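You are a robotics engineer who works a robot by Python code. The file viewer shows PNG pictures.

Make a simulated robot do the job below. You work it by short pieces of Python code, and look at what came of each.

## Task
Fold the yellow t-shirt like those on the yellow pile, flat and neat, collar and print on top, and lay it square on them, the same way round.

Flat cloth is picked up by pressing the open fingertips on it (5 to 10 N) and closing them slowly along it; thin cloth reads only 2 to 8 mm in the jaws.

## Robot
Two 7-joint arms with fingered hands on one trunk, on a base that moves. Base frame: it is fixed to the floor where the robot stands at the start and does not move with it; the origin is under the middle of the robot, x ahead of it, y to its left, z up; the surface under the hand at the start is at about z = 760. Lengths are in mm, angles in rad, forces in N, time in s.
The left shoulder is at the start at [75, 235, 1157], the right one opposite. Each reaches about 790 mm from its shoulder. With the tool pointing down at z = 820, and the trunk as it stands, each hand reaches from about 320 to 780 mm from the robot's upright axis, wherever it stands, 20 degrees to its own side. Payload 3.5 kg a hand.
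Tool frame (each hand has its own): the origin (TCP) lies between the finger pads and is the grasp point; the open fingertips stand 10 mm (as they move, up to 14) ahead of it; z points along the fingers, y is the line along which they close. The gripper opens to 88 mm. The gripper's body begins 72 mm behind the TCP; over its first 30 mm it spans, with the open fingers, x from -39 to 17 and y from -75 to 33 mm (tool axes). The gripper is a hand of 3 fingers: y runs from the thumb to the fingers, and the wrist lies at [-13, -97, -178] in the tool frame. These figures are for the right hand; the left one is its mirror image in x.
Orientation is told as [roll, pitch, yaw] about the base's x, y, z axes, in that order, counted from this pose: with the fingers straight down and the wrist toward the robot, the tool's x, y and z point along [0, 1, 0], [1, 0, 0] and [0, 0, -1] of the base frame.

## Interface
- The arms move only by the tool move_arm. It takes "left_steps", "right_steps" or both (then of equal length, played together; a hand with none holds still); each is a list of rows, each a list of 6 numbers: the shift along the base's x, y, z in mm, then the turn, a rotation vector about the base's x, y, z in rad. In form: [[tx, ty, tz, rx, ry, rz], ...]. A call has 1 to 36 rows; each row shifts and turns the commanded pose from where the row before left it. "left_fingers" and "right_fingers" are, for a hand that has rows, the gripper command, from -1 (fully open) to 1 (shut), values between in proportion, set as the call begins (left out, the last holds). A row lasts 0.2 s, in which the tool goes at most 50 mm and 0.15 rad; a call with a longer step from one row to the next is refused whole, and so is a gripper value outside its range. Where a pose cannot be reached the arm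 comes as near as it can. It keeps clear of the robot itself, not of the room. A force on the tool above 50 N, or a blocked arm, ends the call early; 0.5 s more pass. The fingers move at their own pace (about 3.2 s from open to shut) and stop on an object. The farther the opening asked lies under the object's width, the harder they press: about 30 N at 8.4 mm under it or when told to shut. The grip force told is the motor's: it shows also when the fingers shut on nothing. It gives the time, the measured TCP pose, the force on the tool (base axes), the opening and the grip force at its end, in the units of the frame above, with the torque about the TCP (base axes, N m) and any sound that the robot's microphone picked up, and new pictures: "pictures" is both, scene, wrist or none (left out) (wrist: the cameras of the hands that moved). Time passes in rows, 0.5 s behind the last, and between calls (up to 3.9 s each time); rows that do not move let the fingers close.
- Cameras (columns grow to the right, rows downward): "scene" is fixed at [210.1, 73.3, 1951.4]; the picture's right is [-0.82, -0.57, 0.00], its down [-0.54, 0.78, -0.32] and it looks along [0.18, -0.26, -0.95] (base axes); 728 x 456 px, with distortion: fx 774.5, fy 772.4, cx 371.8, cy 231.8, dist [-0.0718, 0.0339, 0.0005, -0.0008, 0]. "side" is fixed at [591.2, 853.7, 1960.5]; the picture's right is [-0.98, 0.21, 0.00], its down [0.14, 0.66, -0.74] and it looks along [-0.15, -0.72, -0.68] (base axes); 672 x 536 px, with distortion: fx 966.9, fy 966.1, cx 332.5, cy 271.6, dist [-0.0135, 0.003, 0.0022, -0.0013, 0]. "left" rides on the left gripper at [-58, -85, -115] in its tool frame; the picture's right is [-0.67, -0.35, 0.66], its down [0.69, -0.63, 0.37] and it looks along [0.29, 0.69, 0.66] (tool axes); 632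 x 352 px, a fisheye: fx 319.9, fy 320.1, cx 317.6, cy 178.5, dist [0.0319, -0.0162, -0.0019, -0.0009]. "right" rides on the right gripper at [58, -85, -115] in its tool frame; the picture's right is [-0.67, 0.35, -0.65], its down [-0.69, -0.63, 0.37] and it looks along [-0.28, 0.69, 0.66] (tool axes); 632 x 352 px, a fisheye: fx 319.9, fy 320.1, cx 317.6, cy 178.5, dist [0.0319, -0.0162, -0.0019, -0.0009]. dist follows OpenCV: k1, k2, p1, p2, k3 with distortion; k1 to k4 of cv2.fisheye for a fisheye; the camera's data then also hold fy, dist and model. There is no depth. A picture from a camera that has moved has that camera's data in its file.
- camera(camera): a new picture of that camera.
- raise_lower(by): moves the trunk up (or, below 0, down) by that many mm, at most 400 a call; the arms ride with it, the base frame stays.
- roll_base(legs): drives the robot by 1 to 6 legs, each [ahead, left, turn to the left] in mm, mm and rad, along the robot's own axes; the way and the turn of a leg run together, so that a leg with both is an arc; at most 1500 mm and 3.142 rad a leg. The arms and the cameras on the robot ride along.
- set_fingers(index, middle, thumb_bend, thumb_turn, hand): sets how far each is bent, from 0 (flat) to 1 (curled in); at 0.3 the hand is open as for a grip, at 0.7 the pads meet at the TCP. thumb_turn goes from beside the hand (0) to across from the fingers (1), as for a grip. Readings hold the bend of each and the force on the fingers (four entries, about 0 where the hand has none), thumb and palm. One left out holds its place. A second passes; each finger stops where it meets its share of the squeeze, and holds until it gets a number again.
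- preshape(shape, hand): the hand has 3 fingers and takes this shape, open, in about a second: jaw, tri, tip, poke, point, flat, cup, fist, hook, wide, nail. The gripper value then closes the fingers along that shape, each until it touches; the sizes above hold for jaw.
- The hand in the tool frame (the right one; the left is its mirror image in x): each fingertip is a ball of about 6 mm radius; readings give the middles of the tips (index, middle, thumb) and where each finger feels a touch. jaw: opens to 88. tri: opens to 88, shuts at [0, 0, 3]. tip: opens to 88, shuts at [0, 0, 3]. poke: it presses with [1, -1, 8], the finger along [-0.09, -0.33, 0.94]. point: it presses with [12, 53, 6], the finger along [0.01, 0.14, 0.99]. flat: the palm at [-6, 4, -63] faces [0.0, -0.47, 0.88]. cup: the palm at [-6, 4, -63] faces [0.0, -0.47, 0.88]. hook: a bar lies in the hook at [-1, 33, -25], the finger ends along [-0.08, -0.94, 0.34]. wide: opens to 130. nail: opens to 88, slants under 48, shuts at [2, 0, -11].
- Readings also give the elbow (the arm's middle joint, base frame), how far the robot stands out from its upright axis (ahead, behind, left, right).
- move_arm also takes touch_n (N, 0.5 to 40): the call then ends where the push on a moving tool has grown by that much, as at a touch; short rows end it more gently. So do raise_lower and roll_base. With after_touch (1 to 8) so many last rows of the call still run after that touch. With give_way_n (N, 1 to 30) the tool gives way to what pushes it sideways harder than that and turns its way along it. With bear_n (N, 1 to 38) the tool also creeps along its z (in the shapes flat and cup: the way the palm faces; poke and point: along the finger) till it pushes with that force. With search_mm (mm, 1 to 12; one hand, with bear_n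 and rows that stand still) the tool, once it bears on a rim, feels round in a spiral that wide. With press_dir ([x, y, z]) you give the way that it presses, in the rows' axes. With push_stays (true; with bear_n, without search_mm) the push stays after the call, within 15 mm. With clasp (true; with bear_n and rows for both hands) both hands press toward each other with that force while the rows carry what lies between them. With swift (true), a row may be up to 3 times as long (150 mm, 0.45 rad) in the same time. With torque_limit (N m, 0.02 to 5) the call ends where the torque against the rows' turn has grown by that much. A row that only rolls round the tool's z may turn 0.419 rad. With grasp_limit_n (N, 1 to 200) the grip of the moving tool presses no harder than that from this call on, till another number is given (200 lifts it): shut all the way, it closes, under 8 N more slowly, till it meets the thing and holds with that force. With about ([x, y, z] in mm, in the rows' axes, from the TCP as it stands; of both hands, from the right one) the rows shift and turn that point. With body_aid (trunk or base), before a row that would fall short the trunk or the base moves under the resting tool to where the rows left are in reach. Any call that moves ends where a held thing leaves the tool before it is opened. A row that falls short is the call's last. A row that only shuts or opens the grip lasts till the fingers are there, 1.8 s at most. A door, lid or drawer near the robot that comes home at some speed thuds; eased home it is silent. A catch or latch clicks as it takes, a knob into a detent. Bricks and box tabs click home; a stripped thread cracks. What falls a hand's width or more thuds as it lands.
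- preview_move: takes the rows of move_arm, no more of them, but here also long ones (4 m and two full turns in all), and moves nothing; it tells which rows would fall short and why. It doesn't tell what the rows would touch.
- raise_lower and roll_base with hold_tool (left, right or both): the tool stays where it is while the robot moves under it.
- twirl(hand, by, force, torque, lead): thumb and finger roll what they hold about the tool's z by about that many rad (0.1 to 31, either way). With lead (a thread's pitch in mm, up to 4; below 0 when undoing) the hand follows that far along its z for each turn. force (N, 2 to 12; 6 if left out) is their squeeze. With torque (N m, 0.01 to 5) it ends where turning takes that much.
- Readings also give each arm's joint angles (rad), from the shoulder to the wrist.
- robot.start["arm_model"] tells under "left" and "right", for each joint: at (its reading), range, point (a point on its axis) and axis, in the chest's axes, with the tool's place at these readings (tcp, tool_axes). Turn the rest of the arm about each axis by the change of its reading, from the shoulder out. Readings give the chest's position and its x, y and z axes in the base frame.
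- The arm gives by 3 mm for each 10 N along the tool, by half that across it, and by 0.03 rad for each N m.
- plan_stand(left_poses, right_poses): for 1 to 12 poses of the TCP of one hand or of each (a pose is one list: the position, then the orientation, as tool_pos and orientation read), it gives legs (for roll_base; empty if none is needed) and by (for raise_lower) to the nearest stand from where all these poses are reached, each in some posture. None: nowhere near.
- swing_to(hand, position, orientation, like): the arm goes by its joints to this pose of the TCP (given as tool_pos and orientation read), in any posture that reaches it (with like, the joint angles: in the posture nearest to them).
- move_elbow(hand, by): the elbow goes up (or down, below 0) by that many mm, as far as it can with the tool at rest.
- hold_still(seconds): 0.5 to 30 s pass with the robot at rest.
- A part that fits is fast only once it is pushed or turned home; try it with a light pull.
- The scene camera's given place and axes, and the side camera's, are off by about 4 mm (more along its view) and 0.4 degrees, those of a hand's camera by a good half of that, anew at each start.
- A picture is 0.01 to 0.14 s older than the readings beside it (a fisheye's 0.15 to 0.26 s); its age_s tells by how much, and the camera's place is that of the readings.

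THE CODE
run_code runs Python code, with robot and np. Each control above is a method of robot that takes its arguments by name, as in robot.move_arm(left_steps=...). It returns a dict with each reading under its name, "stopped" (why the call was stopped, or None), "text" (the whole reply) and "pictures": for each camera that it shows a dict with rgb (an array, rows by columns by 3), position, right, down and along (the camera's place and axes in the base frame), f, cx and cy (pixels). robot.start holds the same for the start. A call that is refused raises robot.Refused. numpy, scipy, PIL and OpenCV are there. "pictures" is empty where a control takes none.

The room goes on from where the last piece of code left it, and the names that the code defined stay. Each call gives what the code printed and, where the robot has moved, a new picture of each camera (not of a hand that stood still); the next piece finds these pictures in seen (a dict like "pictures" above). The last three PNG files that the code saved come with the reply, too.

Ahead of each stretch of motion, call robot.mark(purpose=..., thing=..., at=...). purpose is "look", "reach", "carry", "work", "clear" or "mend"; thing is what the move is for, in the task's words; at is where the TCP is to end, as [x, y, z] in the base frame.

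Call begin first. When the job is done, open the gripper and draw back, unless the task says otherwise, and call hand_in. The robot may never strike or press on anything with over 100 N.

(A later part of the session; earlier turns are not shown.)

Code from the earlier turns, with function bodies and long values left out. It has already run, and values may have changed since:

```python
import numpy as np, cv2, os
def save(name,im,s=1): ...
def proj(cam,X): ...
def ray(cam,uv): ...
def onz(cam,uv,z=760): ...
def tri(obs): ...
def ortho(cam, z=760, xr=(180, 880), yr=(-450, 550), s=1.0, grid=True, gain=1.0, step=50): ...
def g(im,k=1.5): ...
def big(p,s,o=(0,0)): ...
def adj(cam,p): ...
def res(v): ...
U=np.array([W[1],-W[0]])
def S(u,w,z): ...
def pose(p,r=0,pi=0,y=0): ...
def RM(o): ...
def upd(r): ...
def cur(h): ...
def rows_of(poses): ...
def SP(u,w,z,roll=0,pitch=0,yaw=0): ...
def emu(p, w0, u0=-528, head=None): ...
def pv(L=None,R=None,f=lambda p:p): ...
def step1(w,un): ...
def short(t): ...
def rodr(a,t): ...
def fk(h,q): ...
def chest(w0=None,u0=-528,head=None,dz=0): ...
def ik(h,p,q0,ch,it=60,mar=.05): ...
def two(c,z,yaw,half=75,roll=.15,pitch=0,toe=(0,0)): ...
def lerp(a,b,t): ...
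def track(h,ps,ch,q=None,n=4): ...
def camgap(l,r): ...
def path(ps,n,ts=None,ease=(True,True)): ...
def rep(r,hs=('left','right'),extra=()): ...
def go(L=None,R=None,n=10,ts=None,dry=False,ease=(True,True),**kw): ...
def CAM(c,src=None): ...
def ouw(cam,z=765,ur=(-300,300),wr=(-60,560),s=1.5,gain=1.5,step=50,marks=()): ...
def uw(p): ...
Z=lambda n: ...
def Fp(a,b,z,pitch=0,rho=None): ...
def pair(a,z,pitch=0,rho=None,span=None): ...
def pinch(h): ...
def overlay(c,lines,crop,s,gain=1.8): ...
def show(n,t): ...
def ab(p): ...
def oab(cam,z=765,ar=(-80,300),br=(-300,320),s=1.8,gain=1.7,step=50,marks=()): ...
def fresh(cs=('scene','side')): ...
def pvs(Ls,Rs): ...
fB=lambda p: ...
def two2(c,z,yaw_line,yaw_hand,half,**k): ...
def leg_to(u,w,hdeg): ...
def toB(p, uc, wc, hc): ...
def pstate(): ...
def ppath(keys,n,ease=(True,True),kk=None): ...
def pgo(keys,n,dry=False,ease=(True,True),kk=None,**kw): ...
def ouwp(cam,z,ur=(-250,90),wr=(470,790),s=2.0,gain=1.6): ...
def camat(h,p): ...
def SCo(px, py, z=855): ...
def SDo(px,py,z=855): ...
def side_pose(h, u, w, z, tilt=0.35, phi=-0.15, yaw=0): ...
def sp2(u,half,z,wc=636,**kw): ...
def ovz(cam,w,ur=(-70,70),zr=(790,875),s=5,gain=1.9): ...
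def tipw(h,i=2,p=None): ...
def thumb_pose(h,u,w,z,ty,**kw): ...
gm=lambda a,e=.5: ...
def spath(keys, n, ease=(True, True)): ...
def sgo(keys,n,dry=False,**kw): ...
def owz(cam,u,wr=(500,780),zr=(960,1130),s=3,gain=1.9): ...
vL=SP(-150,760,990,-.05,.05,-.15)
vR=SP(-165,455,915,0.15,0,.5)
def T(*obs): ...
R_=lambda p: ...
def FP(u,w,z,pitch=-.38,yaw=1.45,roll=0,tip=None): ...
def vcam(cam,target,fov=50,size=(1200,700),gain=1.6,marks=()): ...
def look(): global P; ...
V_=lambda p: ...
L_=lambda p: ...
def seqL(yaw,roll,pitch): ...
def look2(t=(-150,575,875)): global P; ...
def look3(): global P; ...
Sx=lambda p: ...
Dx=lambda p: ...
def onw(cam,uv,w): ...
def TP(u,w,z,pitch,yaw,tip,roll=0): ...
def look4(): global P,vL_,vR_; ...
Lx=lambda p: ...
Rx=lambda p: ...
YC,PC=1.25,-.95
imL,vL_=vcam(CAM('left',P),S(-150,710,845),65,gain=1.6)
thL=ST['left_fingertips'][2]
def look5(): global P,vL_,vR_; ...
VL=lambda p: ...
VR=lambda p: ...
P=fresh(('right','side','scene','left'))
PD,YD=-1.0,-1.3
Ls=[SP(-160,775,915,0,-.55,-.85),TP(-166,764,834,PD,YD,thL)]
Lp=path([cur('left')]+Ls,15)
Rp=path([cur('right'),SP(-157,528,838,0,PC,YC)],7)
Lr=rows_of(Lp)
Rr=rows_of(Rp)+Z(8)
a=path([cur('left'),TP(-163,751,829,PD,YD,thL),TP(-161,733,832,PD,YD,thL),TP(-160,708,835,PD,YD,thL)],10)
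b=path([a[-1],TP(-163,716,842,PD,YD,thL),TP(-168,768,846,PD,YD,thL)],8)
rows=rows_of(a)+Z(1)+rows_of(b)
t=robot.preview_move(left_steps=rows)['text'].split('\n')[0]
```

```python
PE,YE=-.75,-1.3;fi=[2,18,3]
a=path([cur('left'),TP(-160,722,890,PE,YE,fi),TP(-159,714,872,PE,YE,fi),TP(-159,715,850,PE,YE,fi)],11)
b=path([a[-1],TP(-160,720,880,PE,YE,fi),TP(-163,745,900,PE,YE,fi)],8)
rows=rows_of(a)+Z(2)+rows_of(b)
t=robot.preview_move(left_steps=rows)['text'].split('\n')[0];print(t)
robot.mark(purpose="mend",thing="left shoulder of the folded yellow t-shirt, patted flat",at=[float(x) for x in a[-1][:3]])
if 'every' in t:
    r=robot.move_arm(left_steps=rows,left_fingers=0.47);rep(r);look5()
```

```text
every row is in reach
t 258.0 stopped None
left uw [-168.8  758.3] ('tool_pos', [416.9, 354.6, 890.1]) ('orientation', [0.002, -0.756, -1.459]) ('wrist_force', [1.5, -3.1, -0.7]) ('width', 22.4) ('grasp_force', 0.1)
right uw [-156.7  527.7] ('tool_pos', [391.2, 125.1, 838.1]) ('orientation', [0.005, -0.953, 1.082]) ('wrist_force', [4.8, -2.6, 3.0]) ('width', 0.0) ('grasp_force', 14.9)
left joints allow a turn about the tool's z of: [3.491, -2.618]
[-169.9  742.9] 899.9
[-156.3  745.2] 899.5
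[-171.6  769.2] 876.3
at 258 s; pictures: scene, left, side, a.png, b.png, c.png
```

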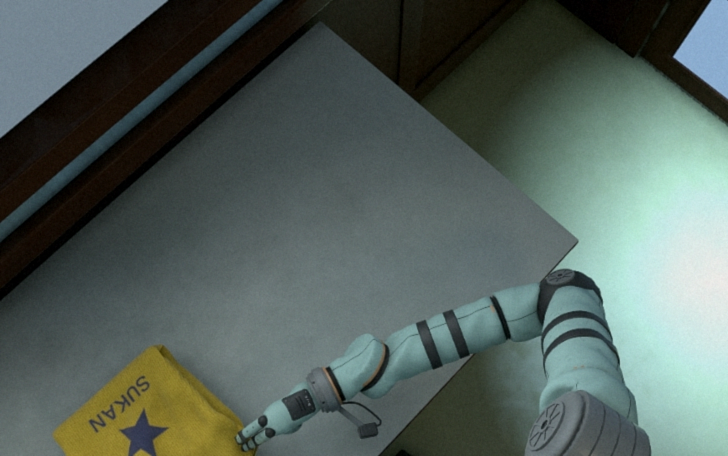

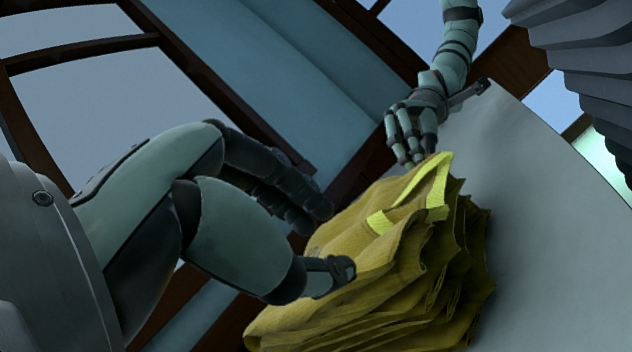

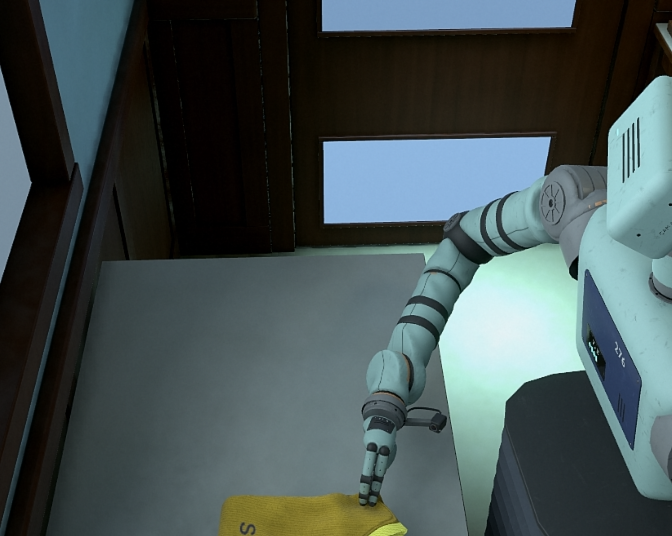

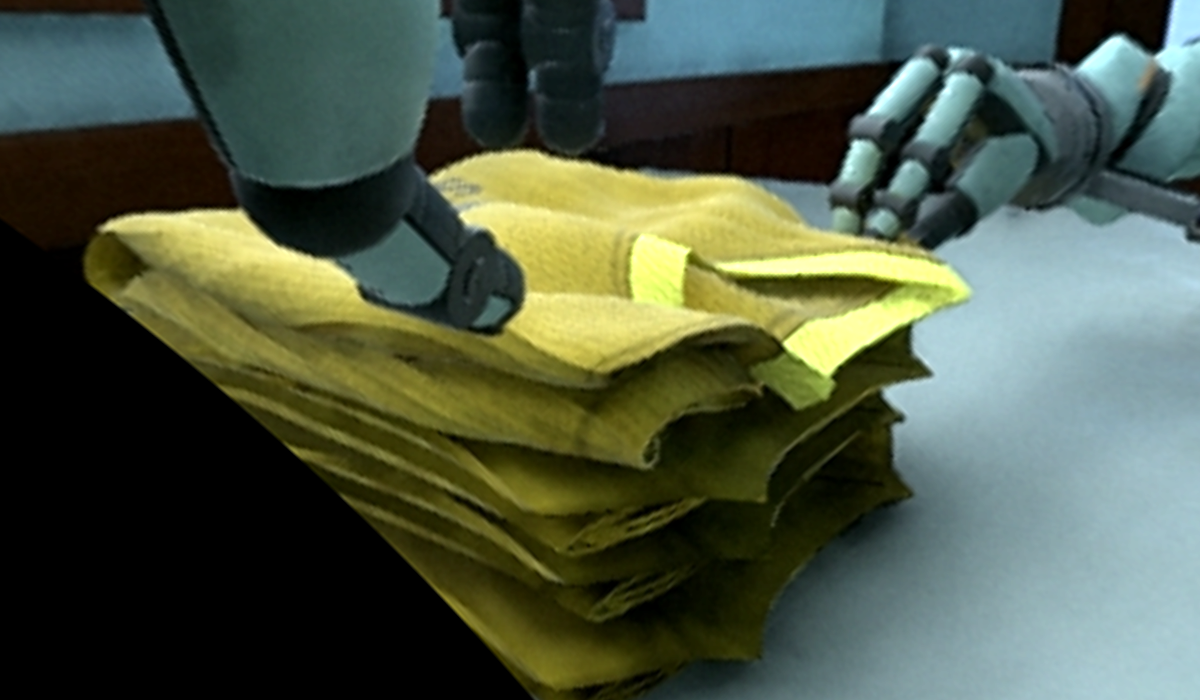

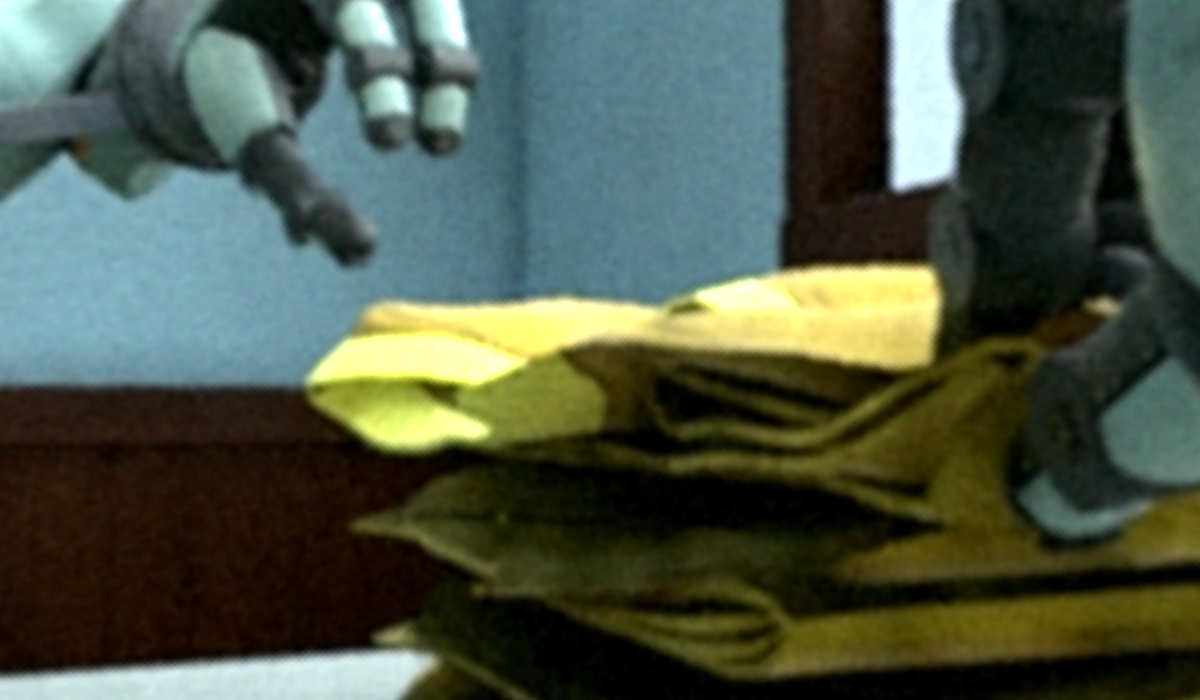

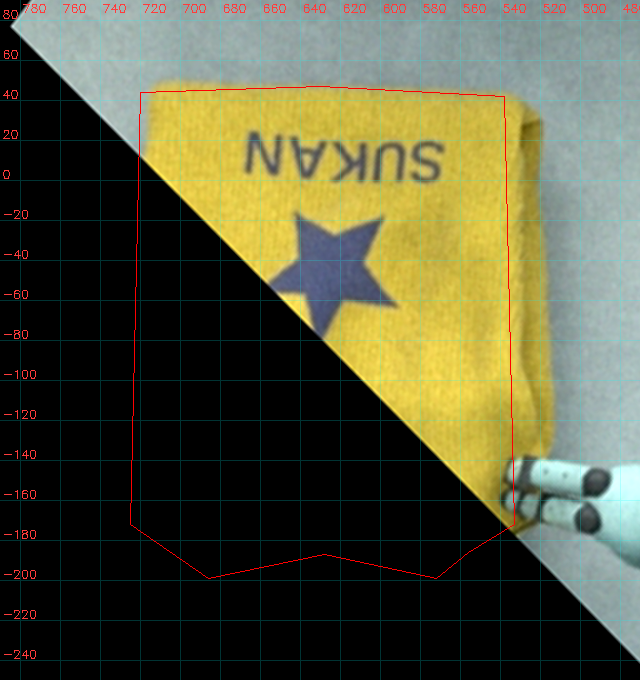

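```python
robot.mark(purpose="clear",thing="folded yellow t-shirt",at=[float(x) for x in vL[:3]])
t=robot.preview_move(left_steps=rows_of(path([cur('left'),vL],13)))['text'].split('\n')[0];print(t)
if 'every' in t:
    P0=P;vL0=vL_
    r=go([vL],None,n=13,left_fingers=-0.6)
    P=fresh(('right','side','scene','left'))
    save('a.png',np.hstack([ouwp(CAM('left',P),845,gain=1.3),ouwp(CAM('scene',P),835)]))
    save('b.png',g(P['left']['rgb'][0:310,320:632],1.4),3.3)
```

```text
every row is in reach
t 261.1 stopped None
left uw [-150.1  761.5] ('tool_pos', [435.9, 354.7, 990.1]) ('orientation', [-0.054, 0.054, -0.312]) ('wrist_force', [-0.4, -1.0, -1.0]) ('width', 70.7) ('grasp_force', 0.1) ('fingertips', [[-4.8, 41.8, 3.3], [9.2, 40.7, 4.0], [0.5, -41.9, 2.4]])
right uw [-156.8  527.7] ('tool_pos', [391.1, 125.1, 838.1]) ('orientation', [0.005, -0.953, 1.082]) ('wrist_force', [5.4, -3.0, 2.6]) ('width', 0.0) ('grasp_force', 14.9) ('fingertips', [[5.3, 1.7, 3.5], [-7.7, 3.0, 4.2], [-0.9, -12.2, 2.5]])
left joints allow a turn about the tool's z of: [1.92, -0.873]
at 261 s; pictures: scene, left, side, a.png, b.png
```

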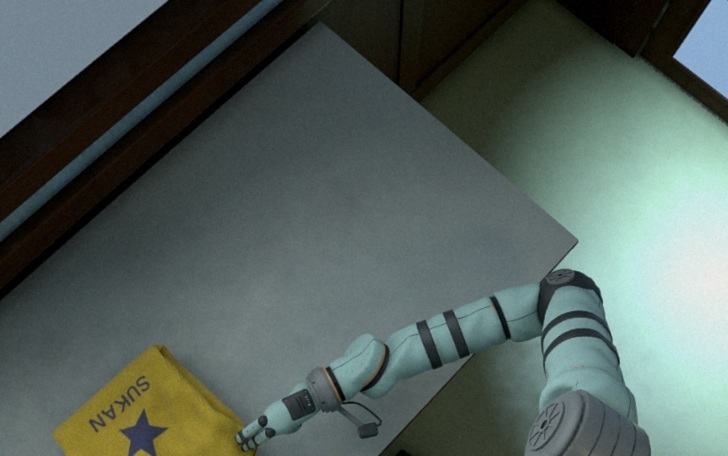

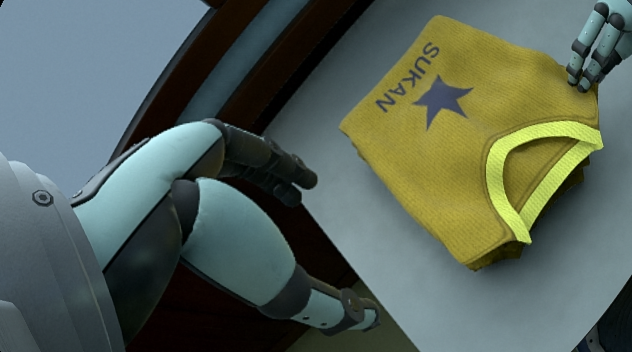

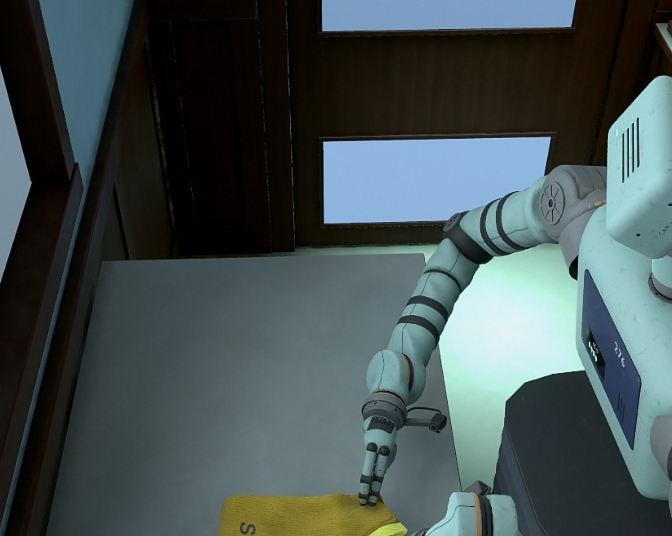

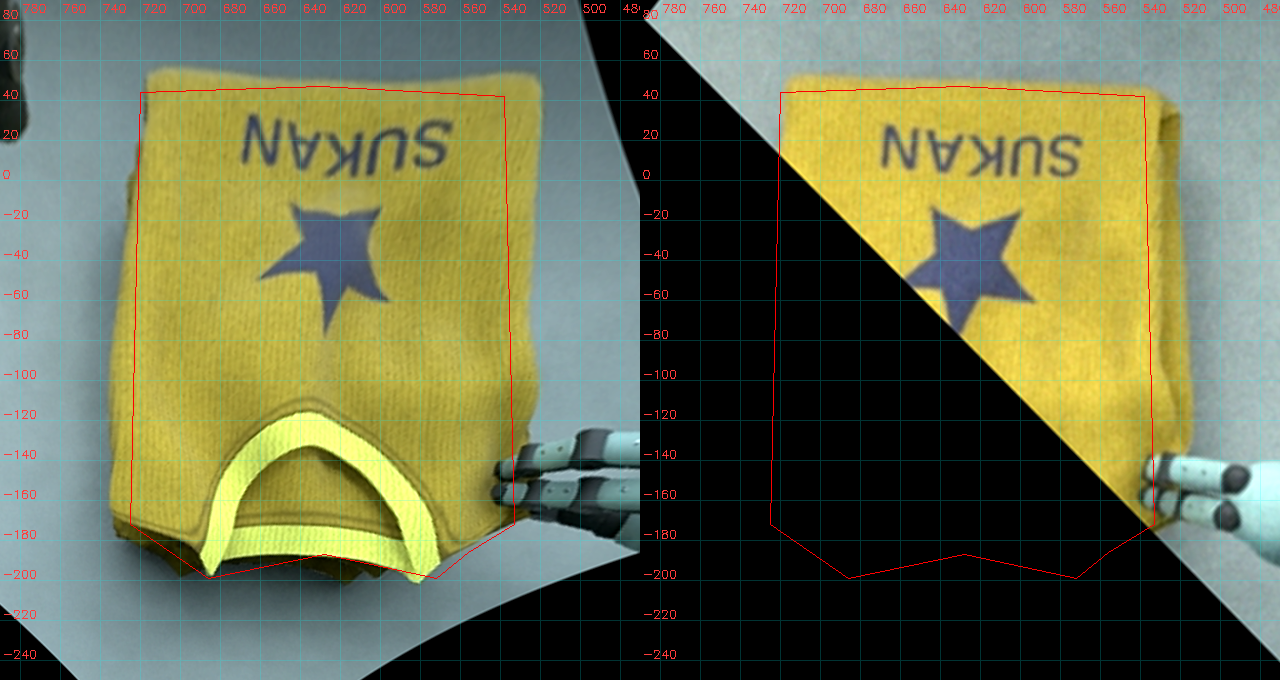

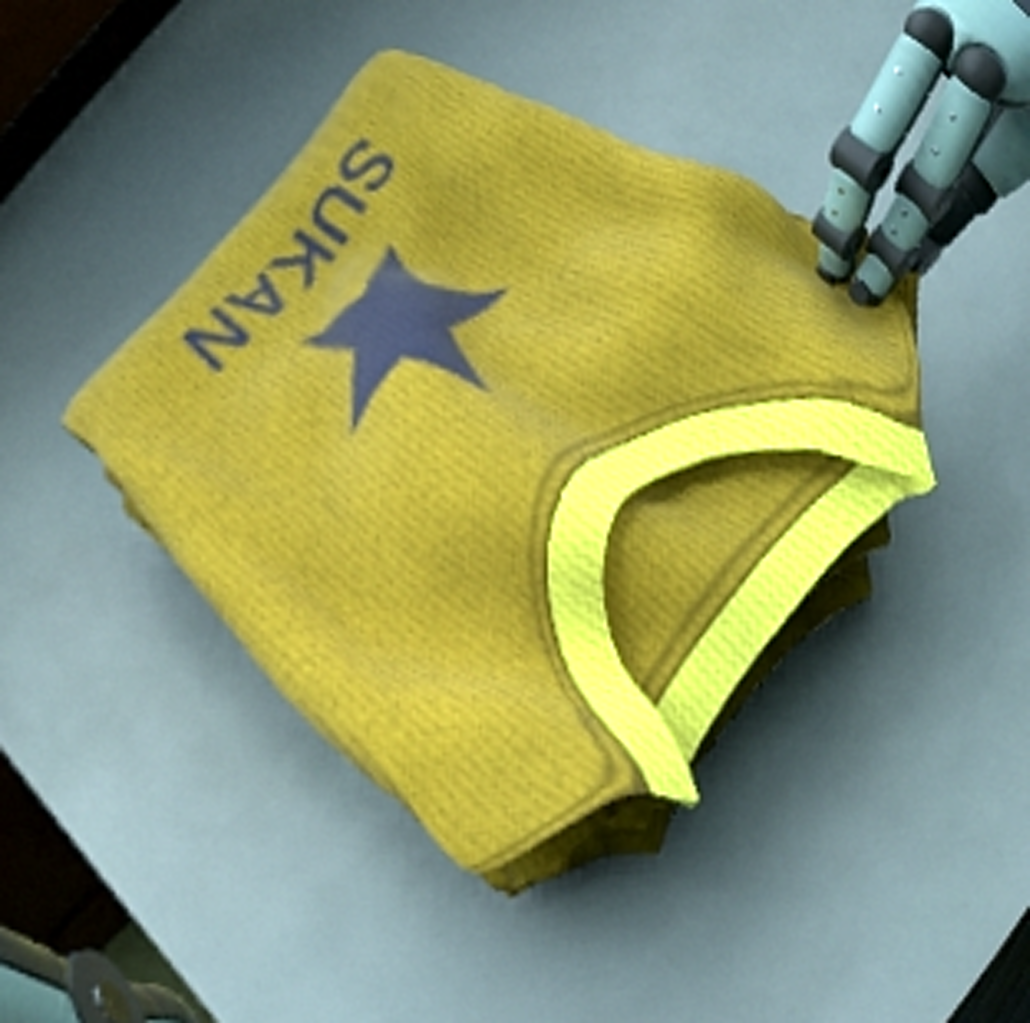

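```python
robot.mark(purpose="clear",thing="folded yellow t-shirt",at=[float(x) for x in vR[:3]])
r=go(None,[SP(-157,535,838,0,PC,YC)],n=4)
Rs=[SP(-166,500,840,0,PC,YC),SP(-168,468,872,.05,-.55,.95),vR]
rows=Z(4)+rows_of(path([cur('right')]+Rs,15))
t=robot.preview_move(right_steps=rows)['text'].split('\n')[0];print(t)
if 'every' in t:
    r=robot.move_arm(right_steps=rows,right_fingers=0.2);rep(r)
    P=fresh(('right','side','scene','left'))
    save('a.png',np.hstack([ouwp(CAM('left',P),845,gain=1.3),ouwp(CAM('scene',P),835)]))
    save('b.png',g(P['left']['rgb'][0:310,320:632],1.4),3.3)
    save('c.png',g(P['right']['rgb'][0:240,80:400],1.3),4)
```

```text
t 262.1 stopped None
left uw [-150.1  761.1] ('tool_pos', [435.8, 354.3, 990.1]) ('orientation', [-0.054, 0.054, -0.314]) ('wrist_force', [-0.4, -1.0, -0.9]) ('width', 70.7) ('grasp_force', 0.1) ('fingertips', [[-4.8, 41.8, 3.3], [9.2, 40.7, 4.0], [0.5, -41.9, 2.4]])
right uw [-157.   534.2] ('tool_pos', [392.0, 131.6, 838.1]) ('orientation', [-0.009, -0.948, 1.093]) ('wrist_force', [3.3, -4.5, 2.7]) ('width', 0.0) ('grasp_force', 14.9) ('fingertips', [[5.3, 1.7, 3.5], [-7.7, 3.0, 4.2], [-0.9, -12.2, 2.5]])
right joints allow a turn about the tool's z of: [1.396, -3.665]
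every row is in reach
t 267.1 stopped None
left uw [-150.1  761.4] ('tool_pos', [435.9, 354.6, 990.0]) ('orientation', [-0.054, 0.054, -0.314]) ('wrist_force', [-0.1, -0.9, -0.9]) ('width', 70.7) ('grasp_force', 0.0)
right uw [-165.2  456. ] ('tool_pos', [371.1, 55.8, 915.2]) ('orientation', [0.154, -0.002, 0.332]) ('wrist_force', [0.3, -1.0, 0.8]) ('width', 34.2) ('grasp_force', 0.1)
right joints allow a turn about the tool's z of: [0.698, -5.411]
at 267 s; pictures: scene, right, side, a.png, b.png, c.png
```

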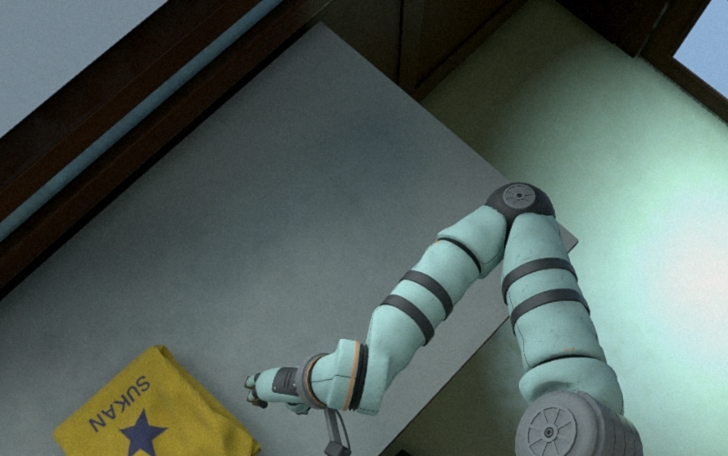

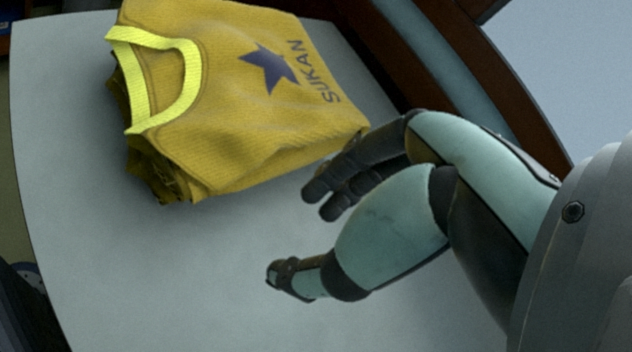

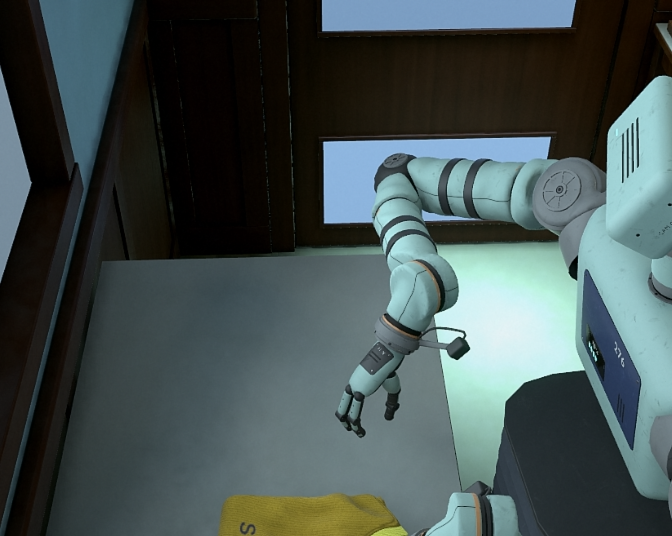

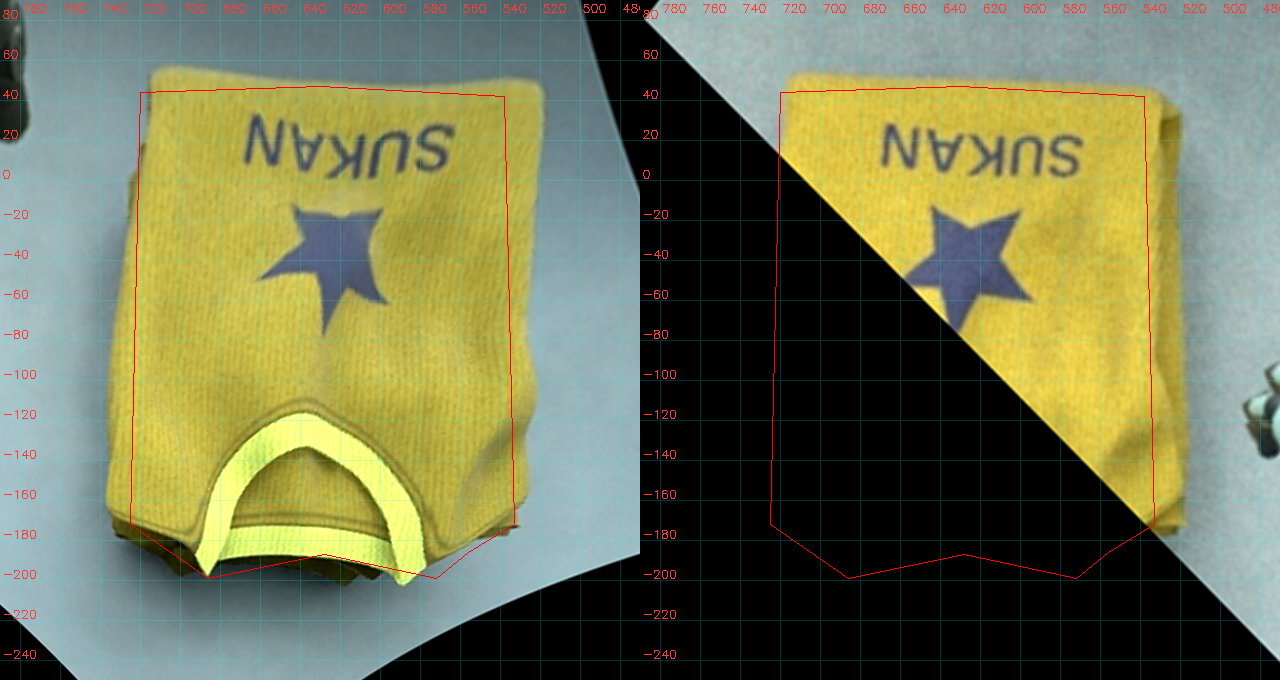

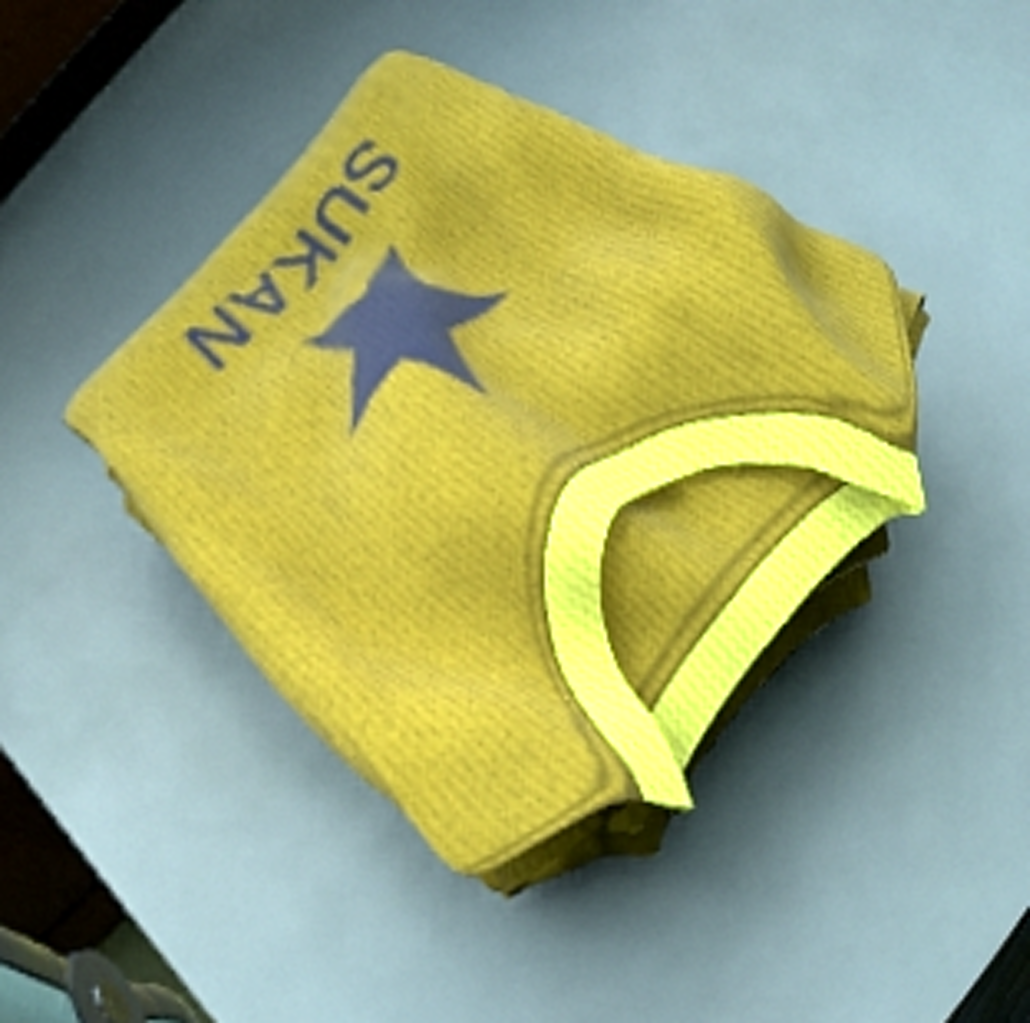

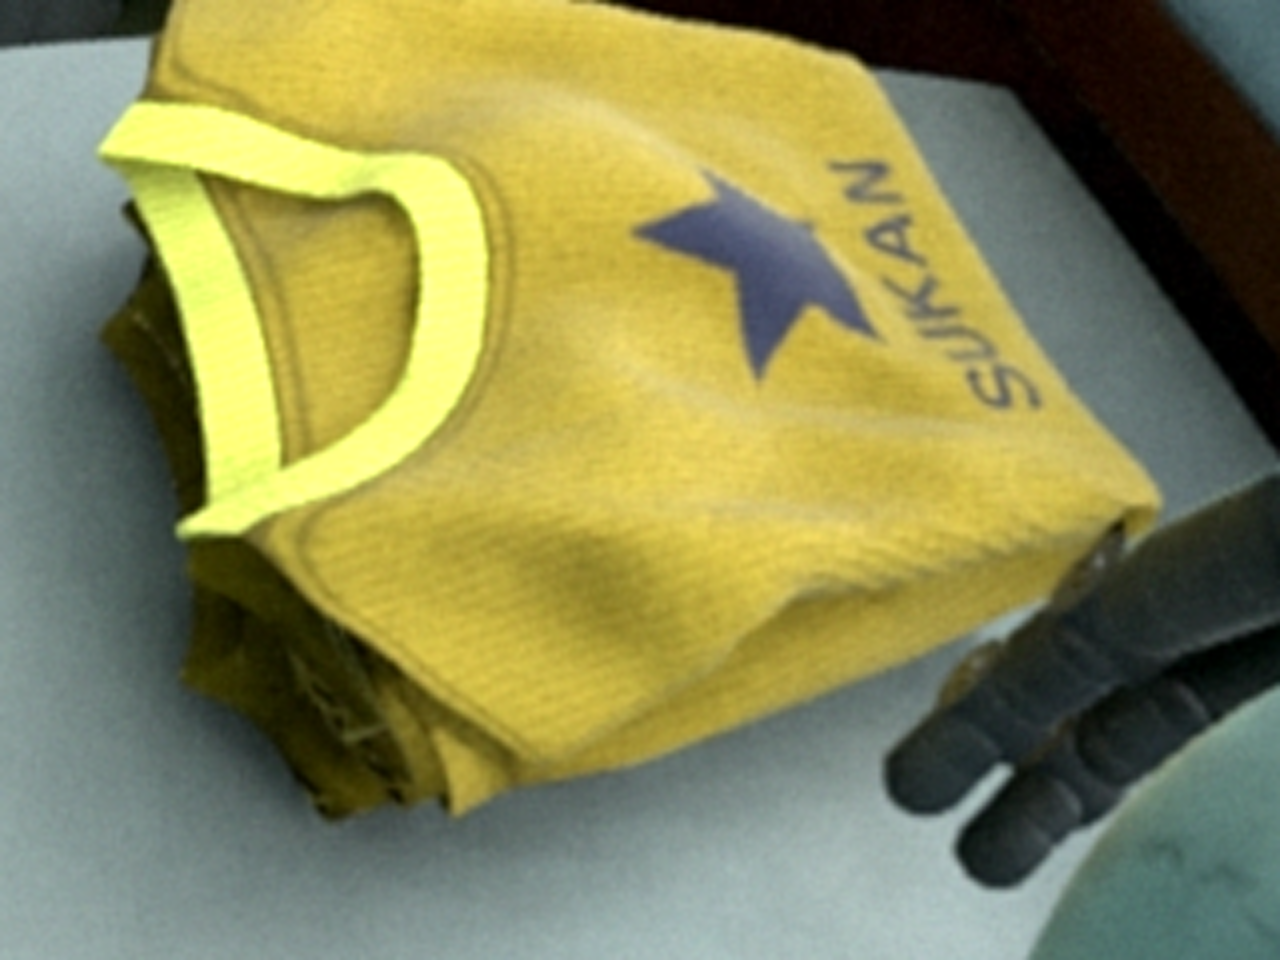

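```python
cl,cr,cs,cd=[CAM(c,P) for c in('left','right','scene','side')]
Lx=lambda p:(cl,big(p,3.3,(320,0)));Rx=lambda p:(cr,big(p,4,(80,0)))
for n,a,b in (('star far-right tip',(391,245),(882,343)),('star right arm',(507,292),(758,383)),('star near tip',(486,392),(630,232)),('star left arm',(352,435),(705,170)),('R shoulder',(885,262),(545,765)),('R hem',(922,297),(455,815)),('R fold top',(400,52),(1158,500)),('R collar tip',(922,510),(178,530)),('L collar tip',(692,808),(100,153)),('bump',(735,178),(795,598)),('N',(222,370),(828,163)),('collar apex',(565,470),(470,165)),('collar inner apex',(618,508),(385,195))):
    print(n,T(Lx(a),Rx(b)))
save('a.png',g(P['scene']['rgb'][335:456,40:280],1.6),5.5)
save('c.png',g(P['side']['rgb'][470:536,200:420],1.4),6)
```

```text
star far-right tip (array([-16.8, 600. ]), np.float64(845.9), [1.5, 1.5])
star right arm (array([-60.4, 594.5]), np.float64(841.0), [1.0, 1.0])
star near tip (array([-85.6, 632.5]), np.float64(855.7), [1.3, 1.3])
star left arm (array([-49.1, 661.5]), np.float64(848.2), [3.1, 3.1])
R shoulder (array([-155. ,  519.8]), np.float64(835.7), [0.2, 0.2])
R hem (array([-169.9,  519.1]), np.float64(826.8), [1.5, 1.5])
R fold top (array([ 27.9, 530.5]), np.float64(859.6), [0.1, 0.1])
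R collar tip (array([-202.5,  585.1]), np.float64(835.8), [1.4, 1.4])
L collar tip (array([-198.1,  686.2]), np.float64(840.3), [0.9, 0.9])
bump (array([-105.2,  529.4]), np.float64(857.7), [3.6, 3.6])
N (array([  4.4, 668.2]), np.float64(847.9), [0.5, 0.5])
collar apex (array([-126.3,  643.9]), np.float64(867.5), [2.4, 2.4])
collar inner apex (array([-143.1,  642.9]), np.float64(860.9), [3.9, 3.9])
at 267 s; pictures: a.png, c.png
```

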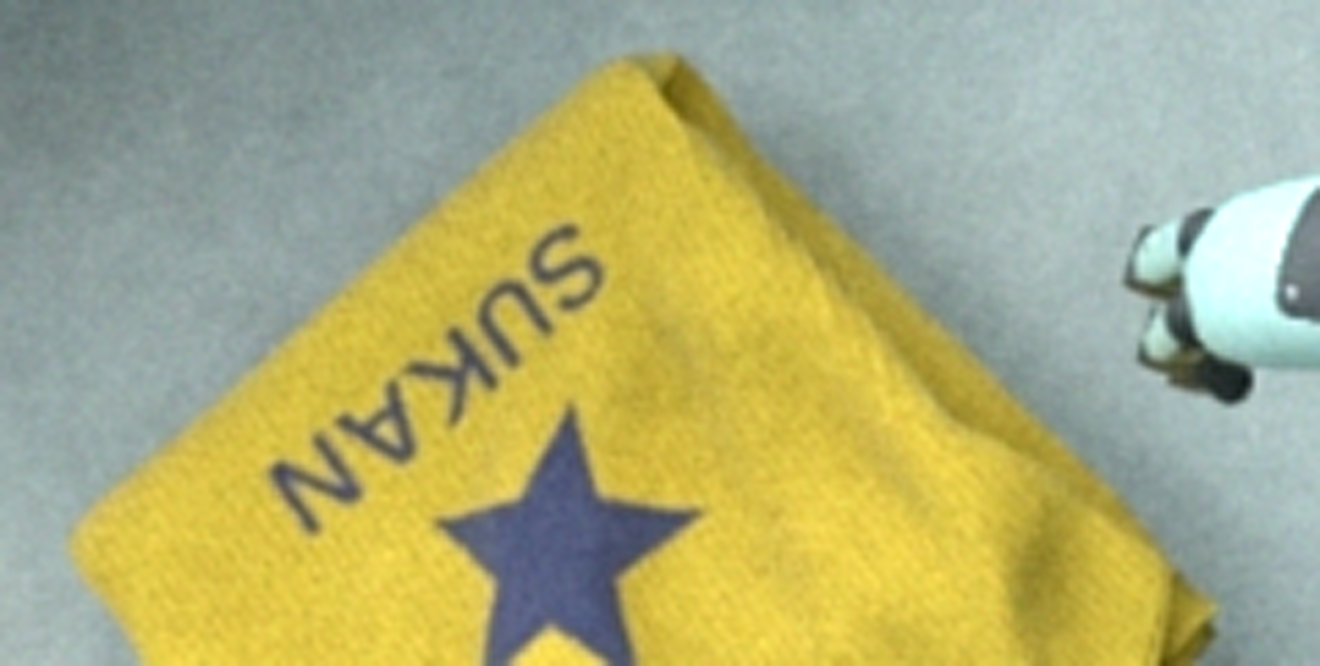

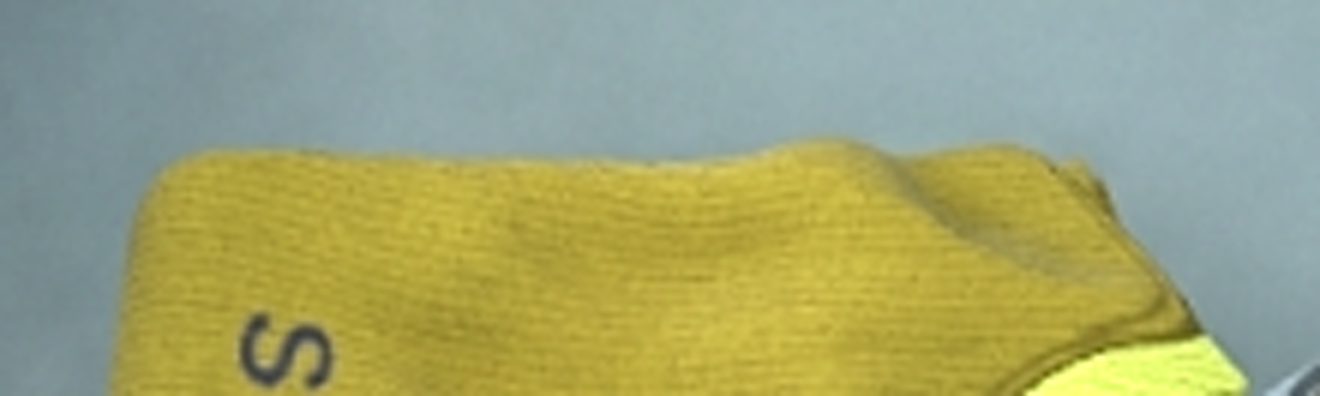

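```python
pat=SP(-88,640,849,-.1,0,-.05)
robot.mark(purpose="work",thing="folded yellow t-shirt, patted flat",at=[float(x) for x in pat[:3]])
a=path([cur('left'),SP(-98,660,915,-.1,0,-.08),SP(-88,641,872,-.1,0,-.05),pat],12)
b=path([pat,SP(-90,645,885,-.1,0,-.06),vL],10)
endR=SP(-160,420,960,0.15,0,.5)
Lr=rows_of(a)+Z(2);Rr=rows_of(path([cur('right'),endR],10))+Z(4)
t=robot.preview_move(left_steps=Lr+rows_of(b),right_steps=Rr+Z(10))['text'].split('\n')[0];print(t)
if 'every' in t:
    r=robot.move_arm(left_steps=Lr,right_steps=Rr,right_fingers=-1.0,left_fingers=-0.6);rep(r)
    robot.mark(purpose="clear",thing="folded yellow t-shirt",at=[float(x) for x in vL[:3]])
    r=go([SP(-90,645,885,-.1,0,-.06),vL],None,n=10,left_fingers=-0.7)
    P=fresh(('right','side','scene','left'))
    save('a.png',np.hstack([ouwp(CAM('left',P),845,gain=1.3),ouwp(CAM('scene',P),835)]))
    save('b.png',g(P['left']['rgb'][0:310,320:632],1.4),3.3)
    save('c.png',g(P['right']['rgb'][0:240,80:400],1.3),4)
```

```text
every row is in reach
t 270.9 stopped None
left uw [-88.6 639.1] ('tool_pos', [476.6, 223.9, 849.2]) ('orientation', [-0.1, 0.005, -0.222]) ('wrist_force', [0.2, -0.6, -0.5]) ('width', 70.7) ('grasp_force', 0.0)
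right uw [-159.9  420.3] ('tool_pos', [370.5, 19.7, 959.0]) ('orientation', [0.145, 0.005, 0.333]) ('wrist_force', [0.4, 0.5, 1.4]) ('width', 82.5) ('grasp_force', 0.1)
left joints allow a turn about the tool's z of: [5.236, -1.047]
right joints allow a turn about the tool's z of: [0.0, -2.269]
t 273.4 stopped None
left uw [-149.1  760.1] ('tool_pos', [436.6, 353.2, 990.5]) ('orientation', [-0.051, 0.044, -0.311]) ('wrist_force', [0.8, -0.4, -0.8]) ('width', 76.2) ('grasp_force', 0.0) ('fingertips', [[-5.9, 43.7, 4.2], [8.2, 44.1, 3.9], [1.4, -44.3, 2.2]])
right uw [-160.1  420.6] ('tool_pos', [370.3, 20.0, 959.5]) ('orientation', [0.145, 0.005, 0.333]) ('wrist_force', [1.0, 0.2, 1.5]) ('width', 82.5) ('grasp_force', 0.1) ('fingertips', [[5.3, 48.6, 1.9], [-9.0, 49.3, 4.8], [0.3, -51.7, 1.4]])
left joints allow a turn about the tool's z of: [1.92, -0.873]
at 273 s; pictures: scene, right, left, side, a.png, b.png, c.png
```

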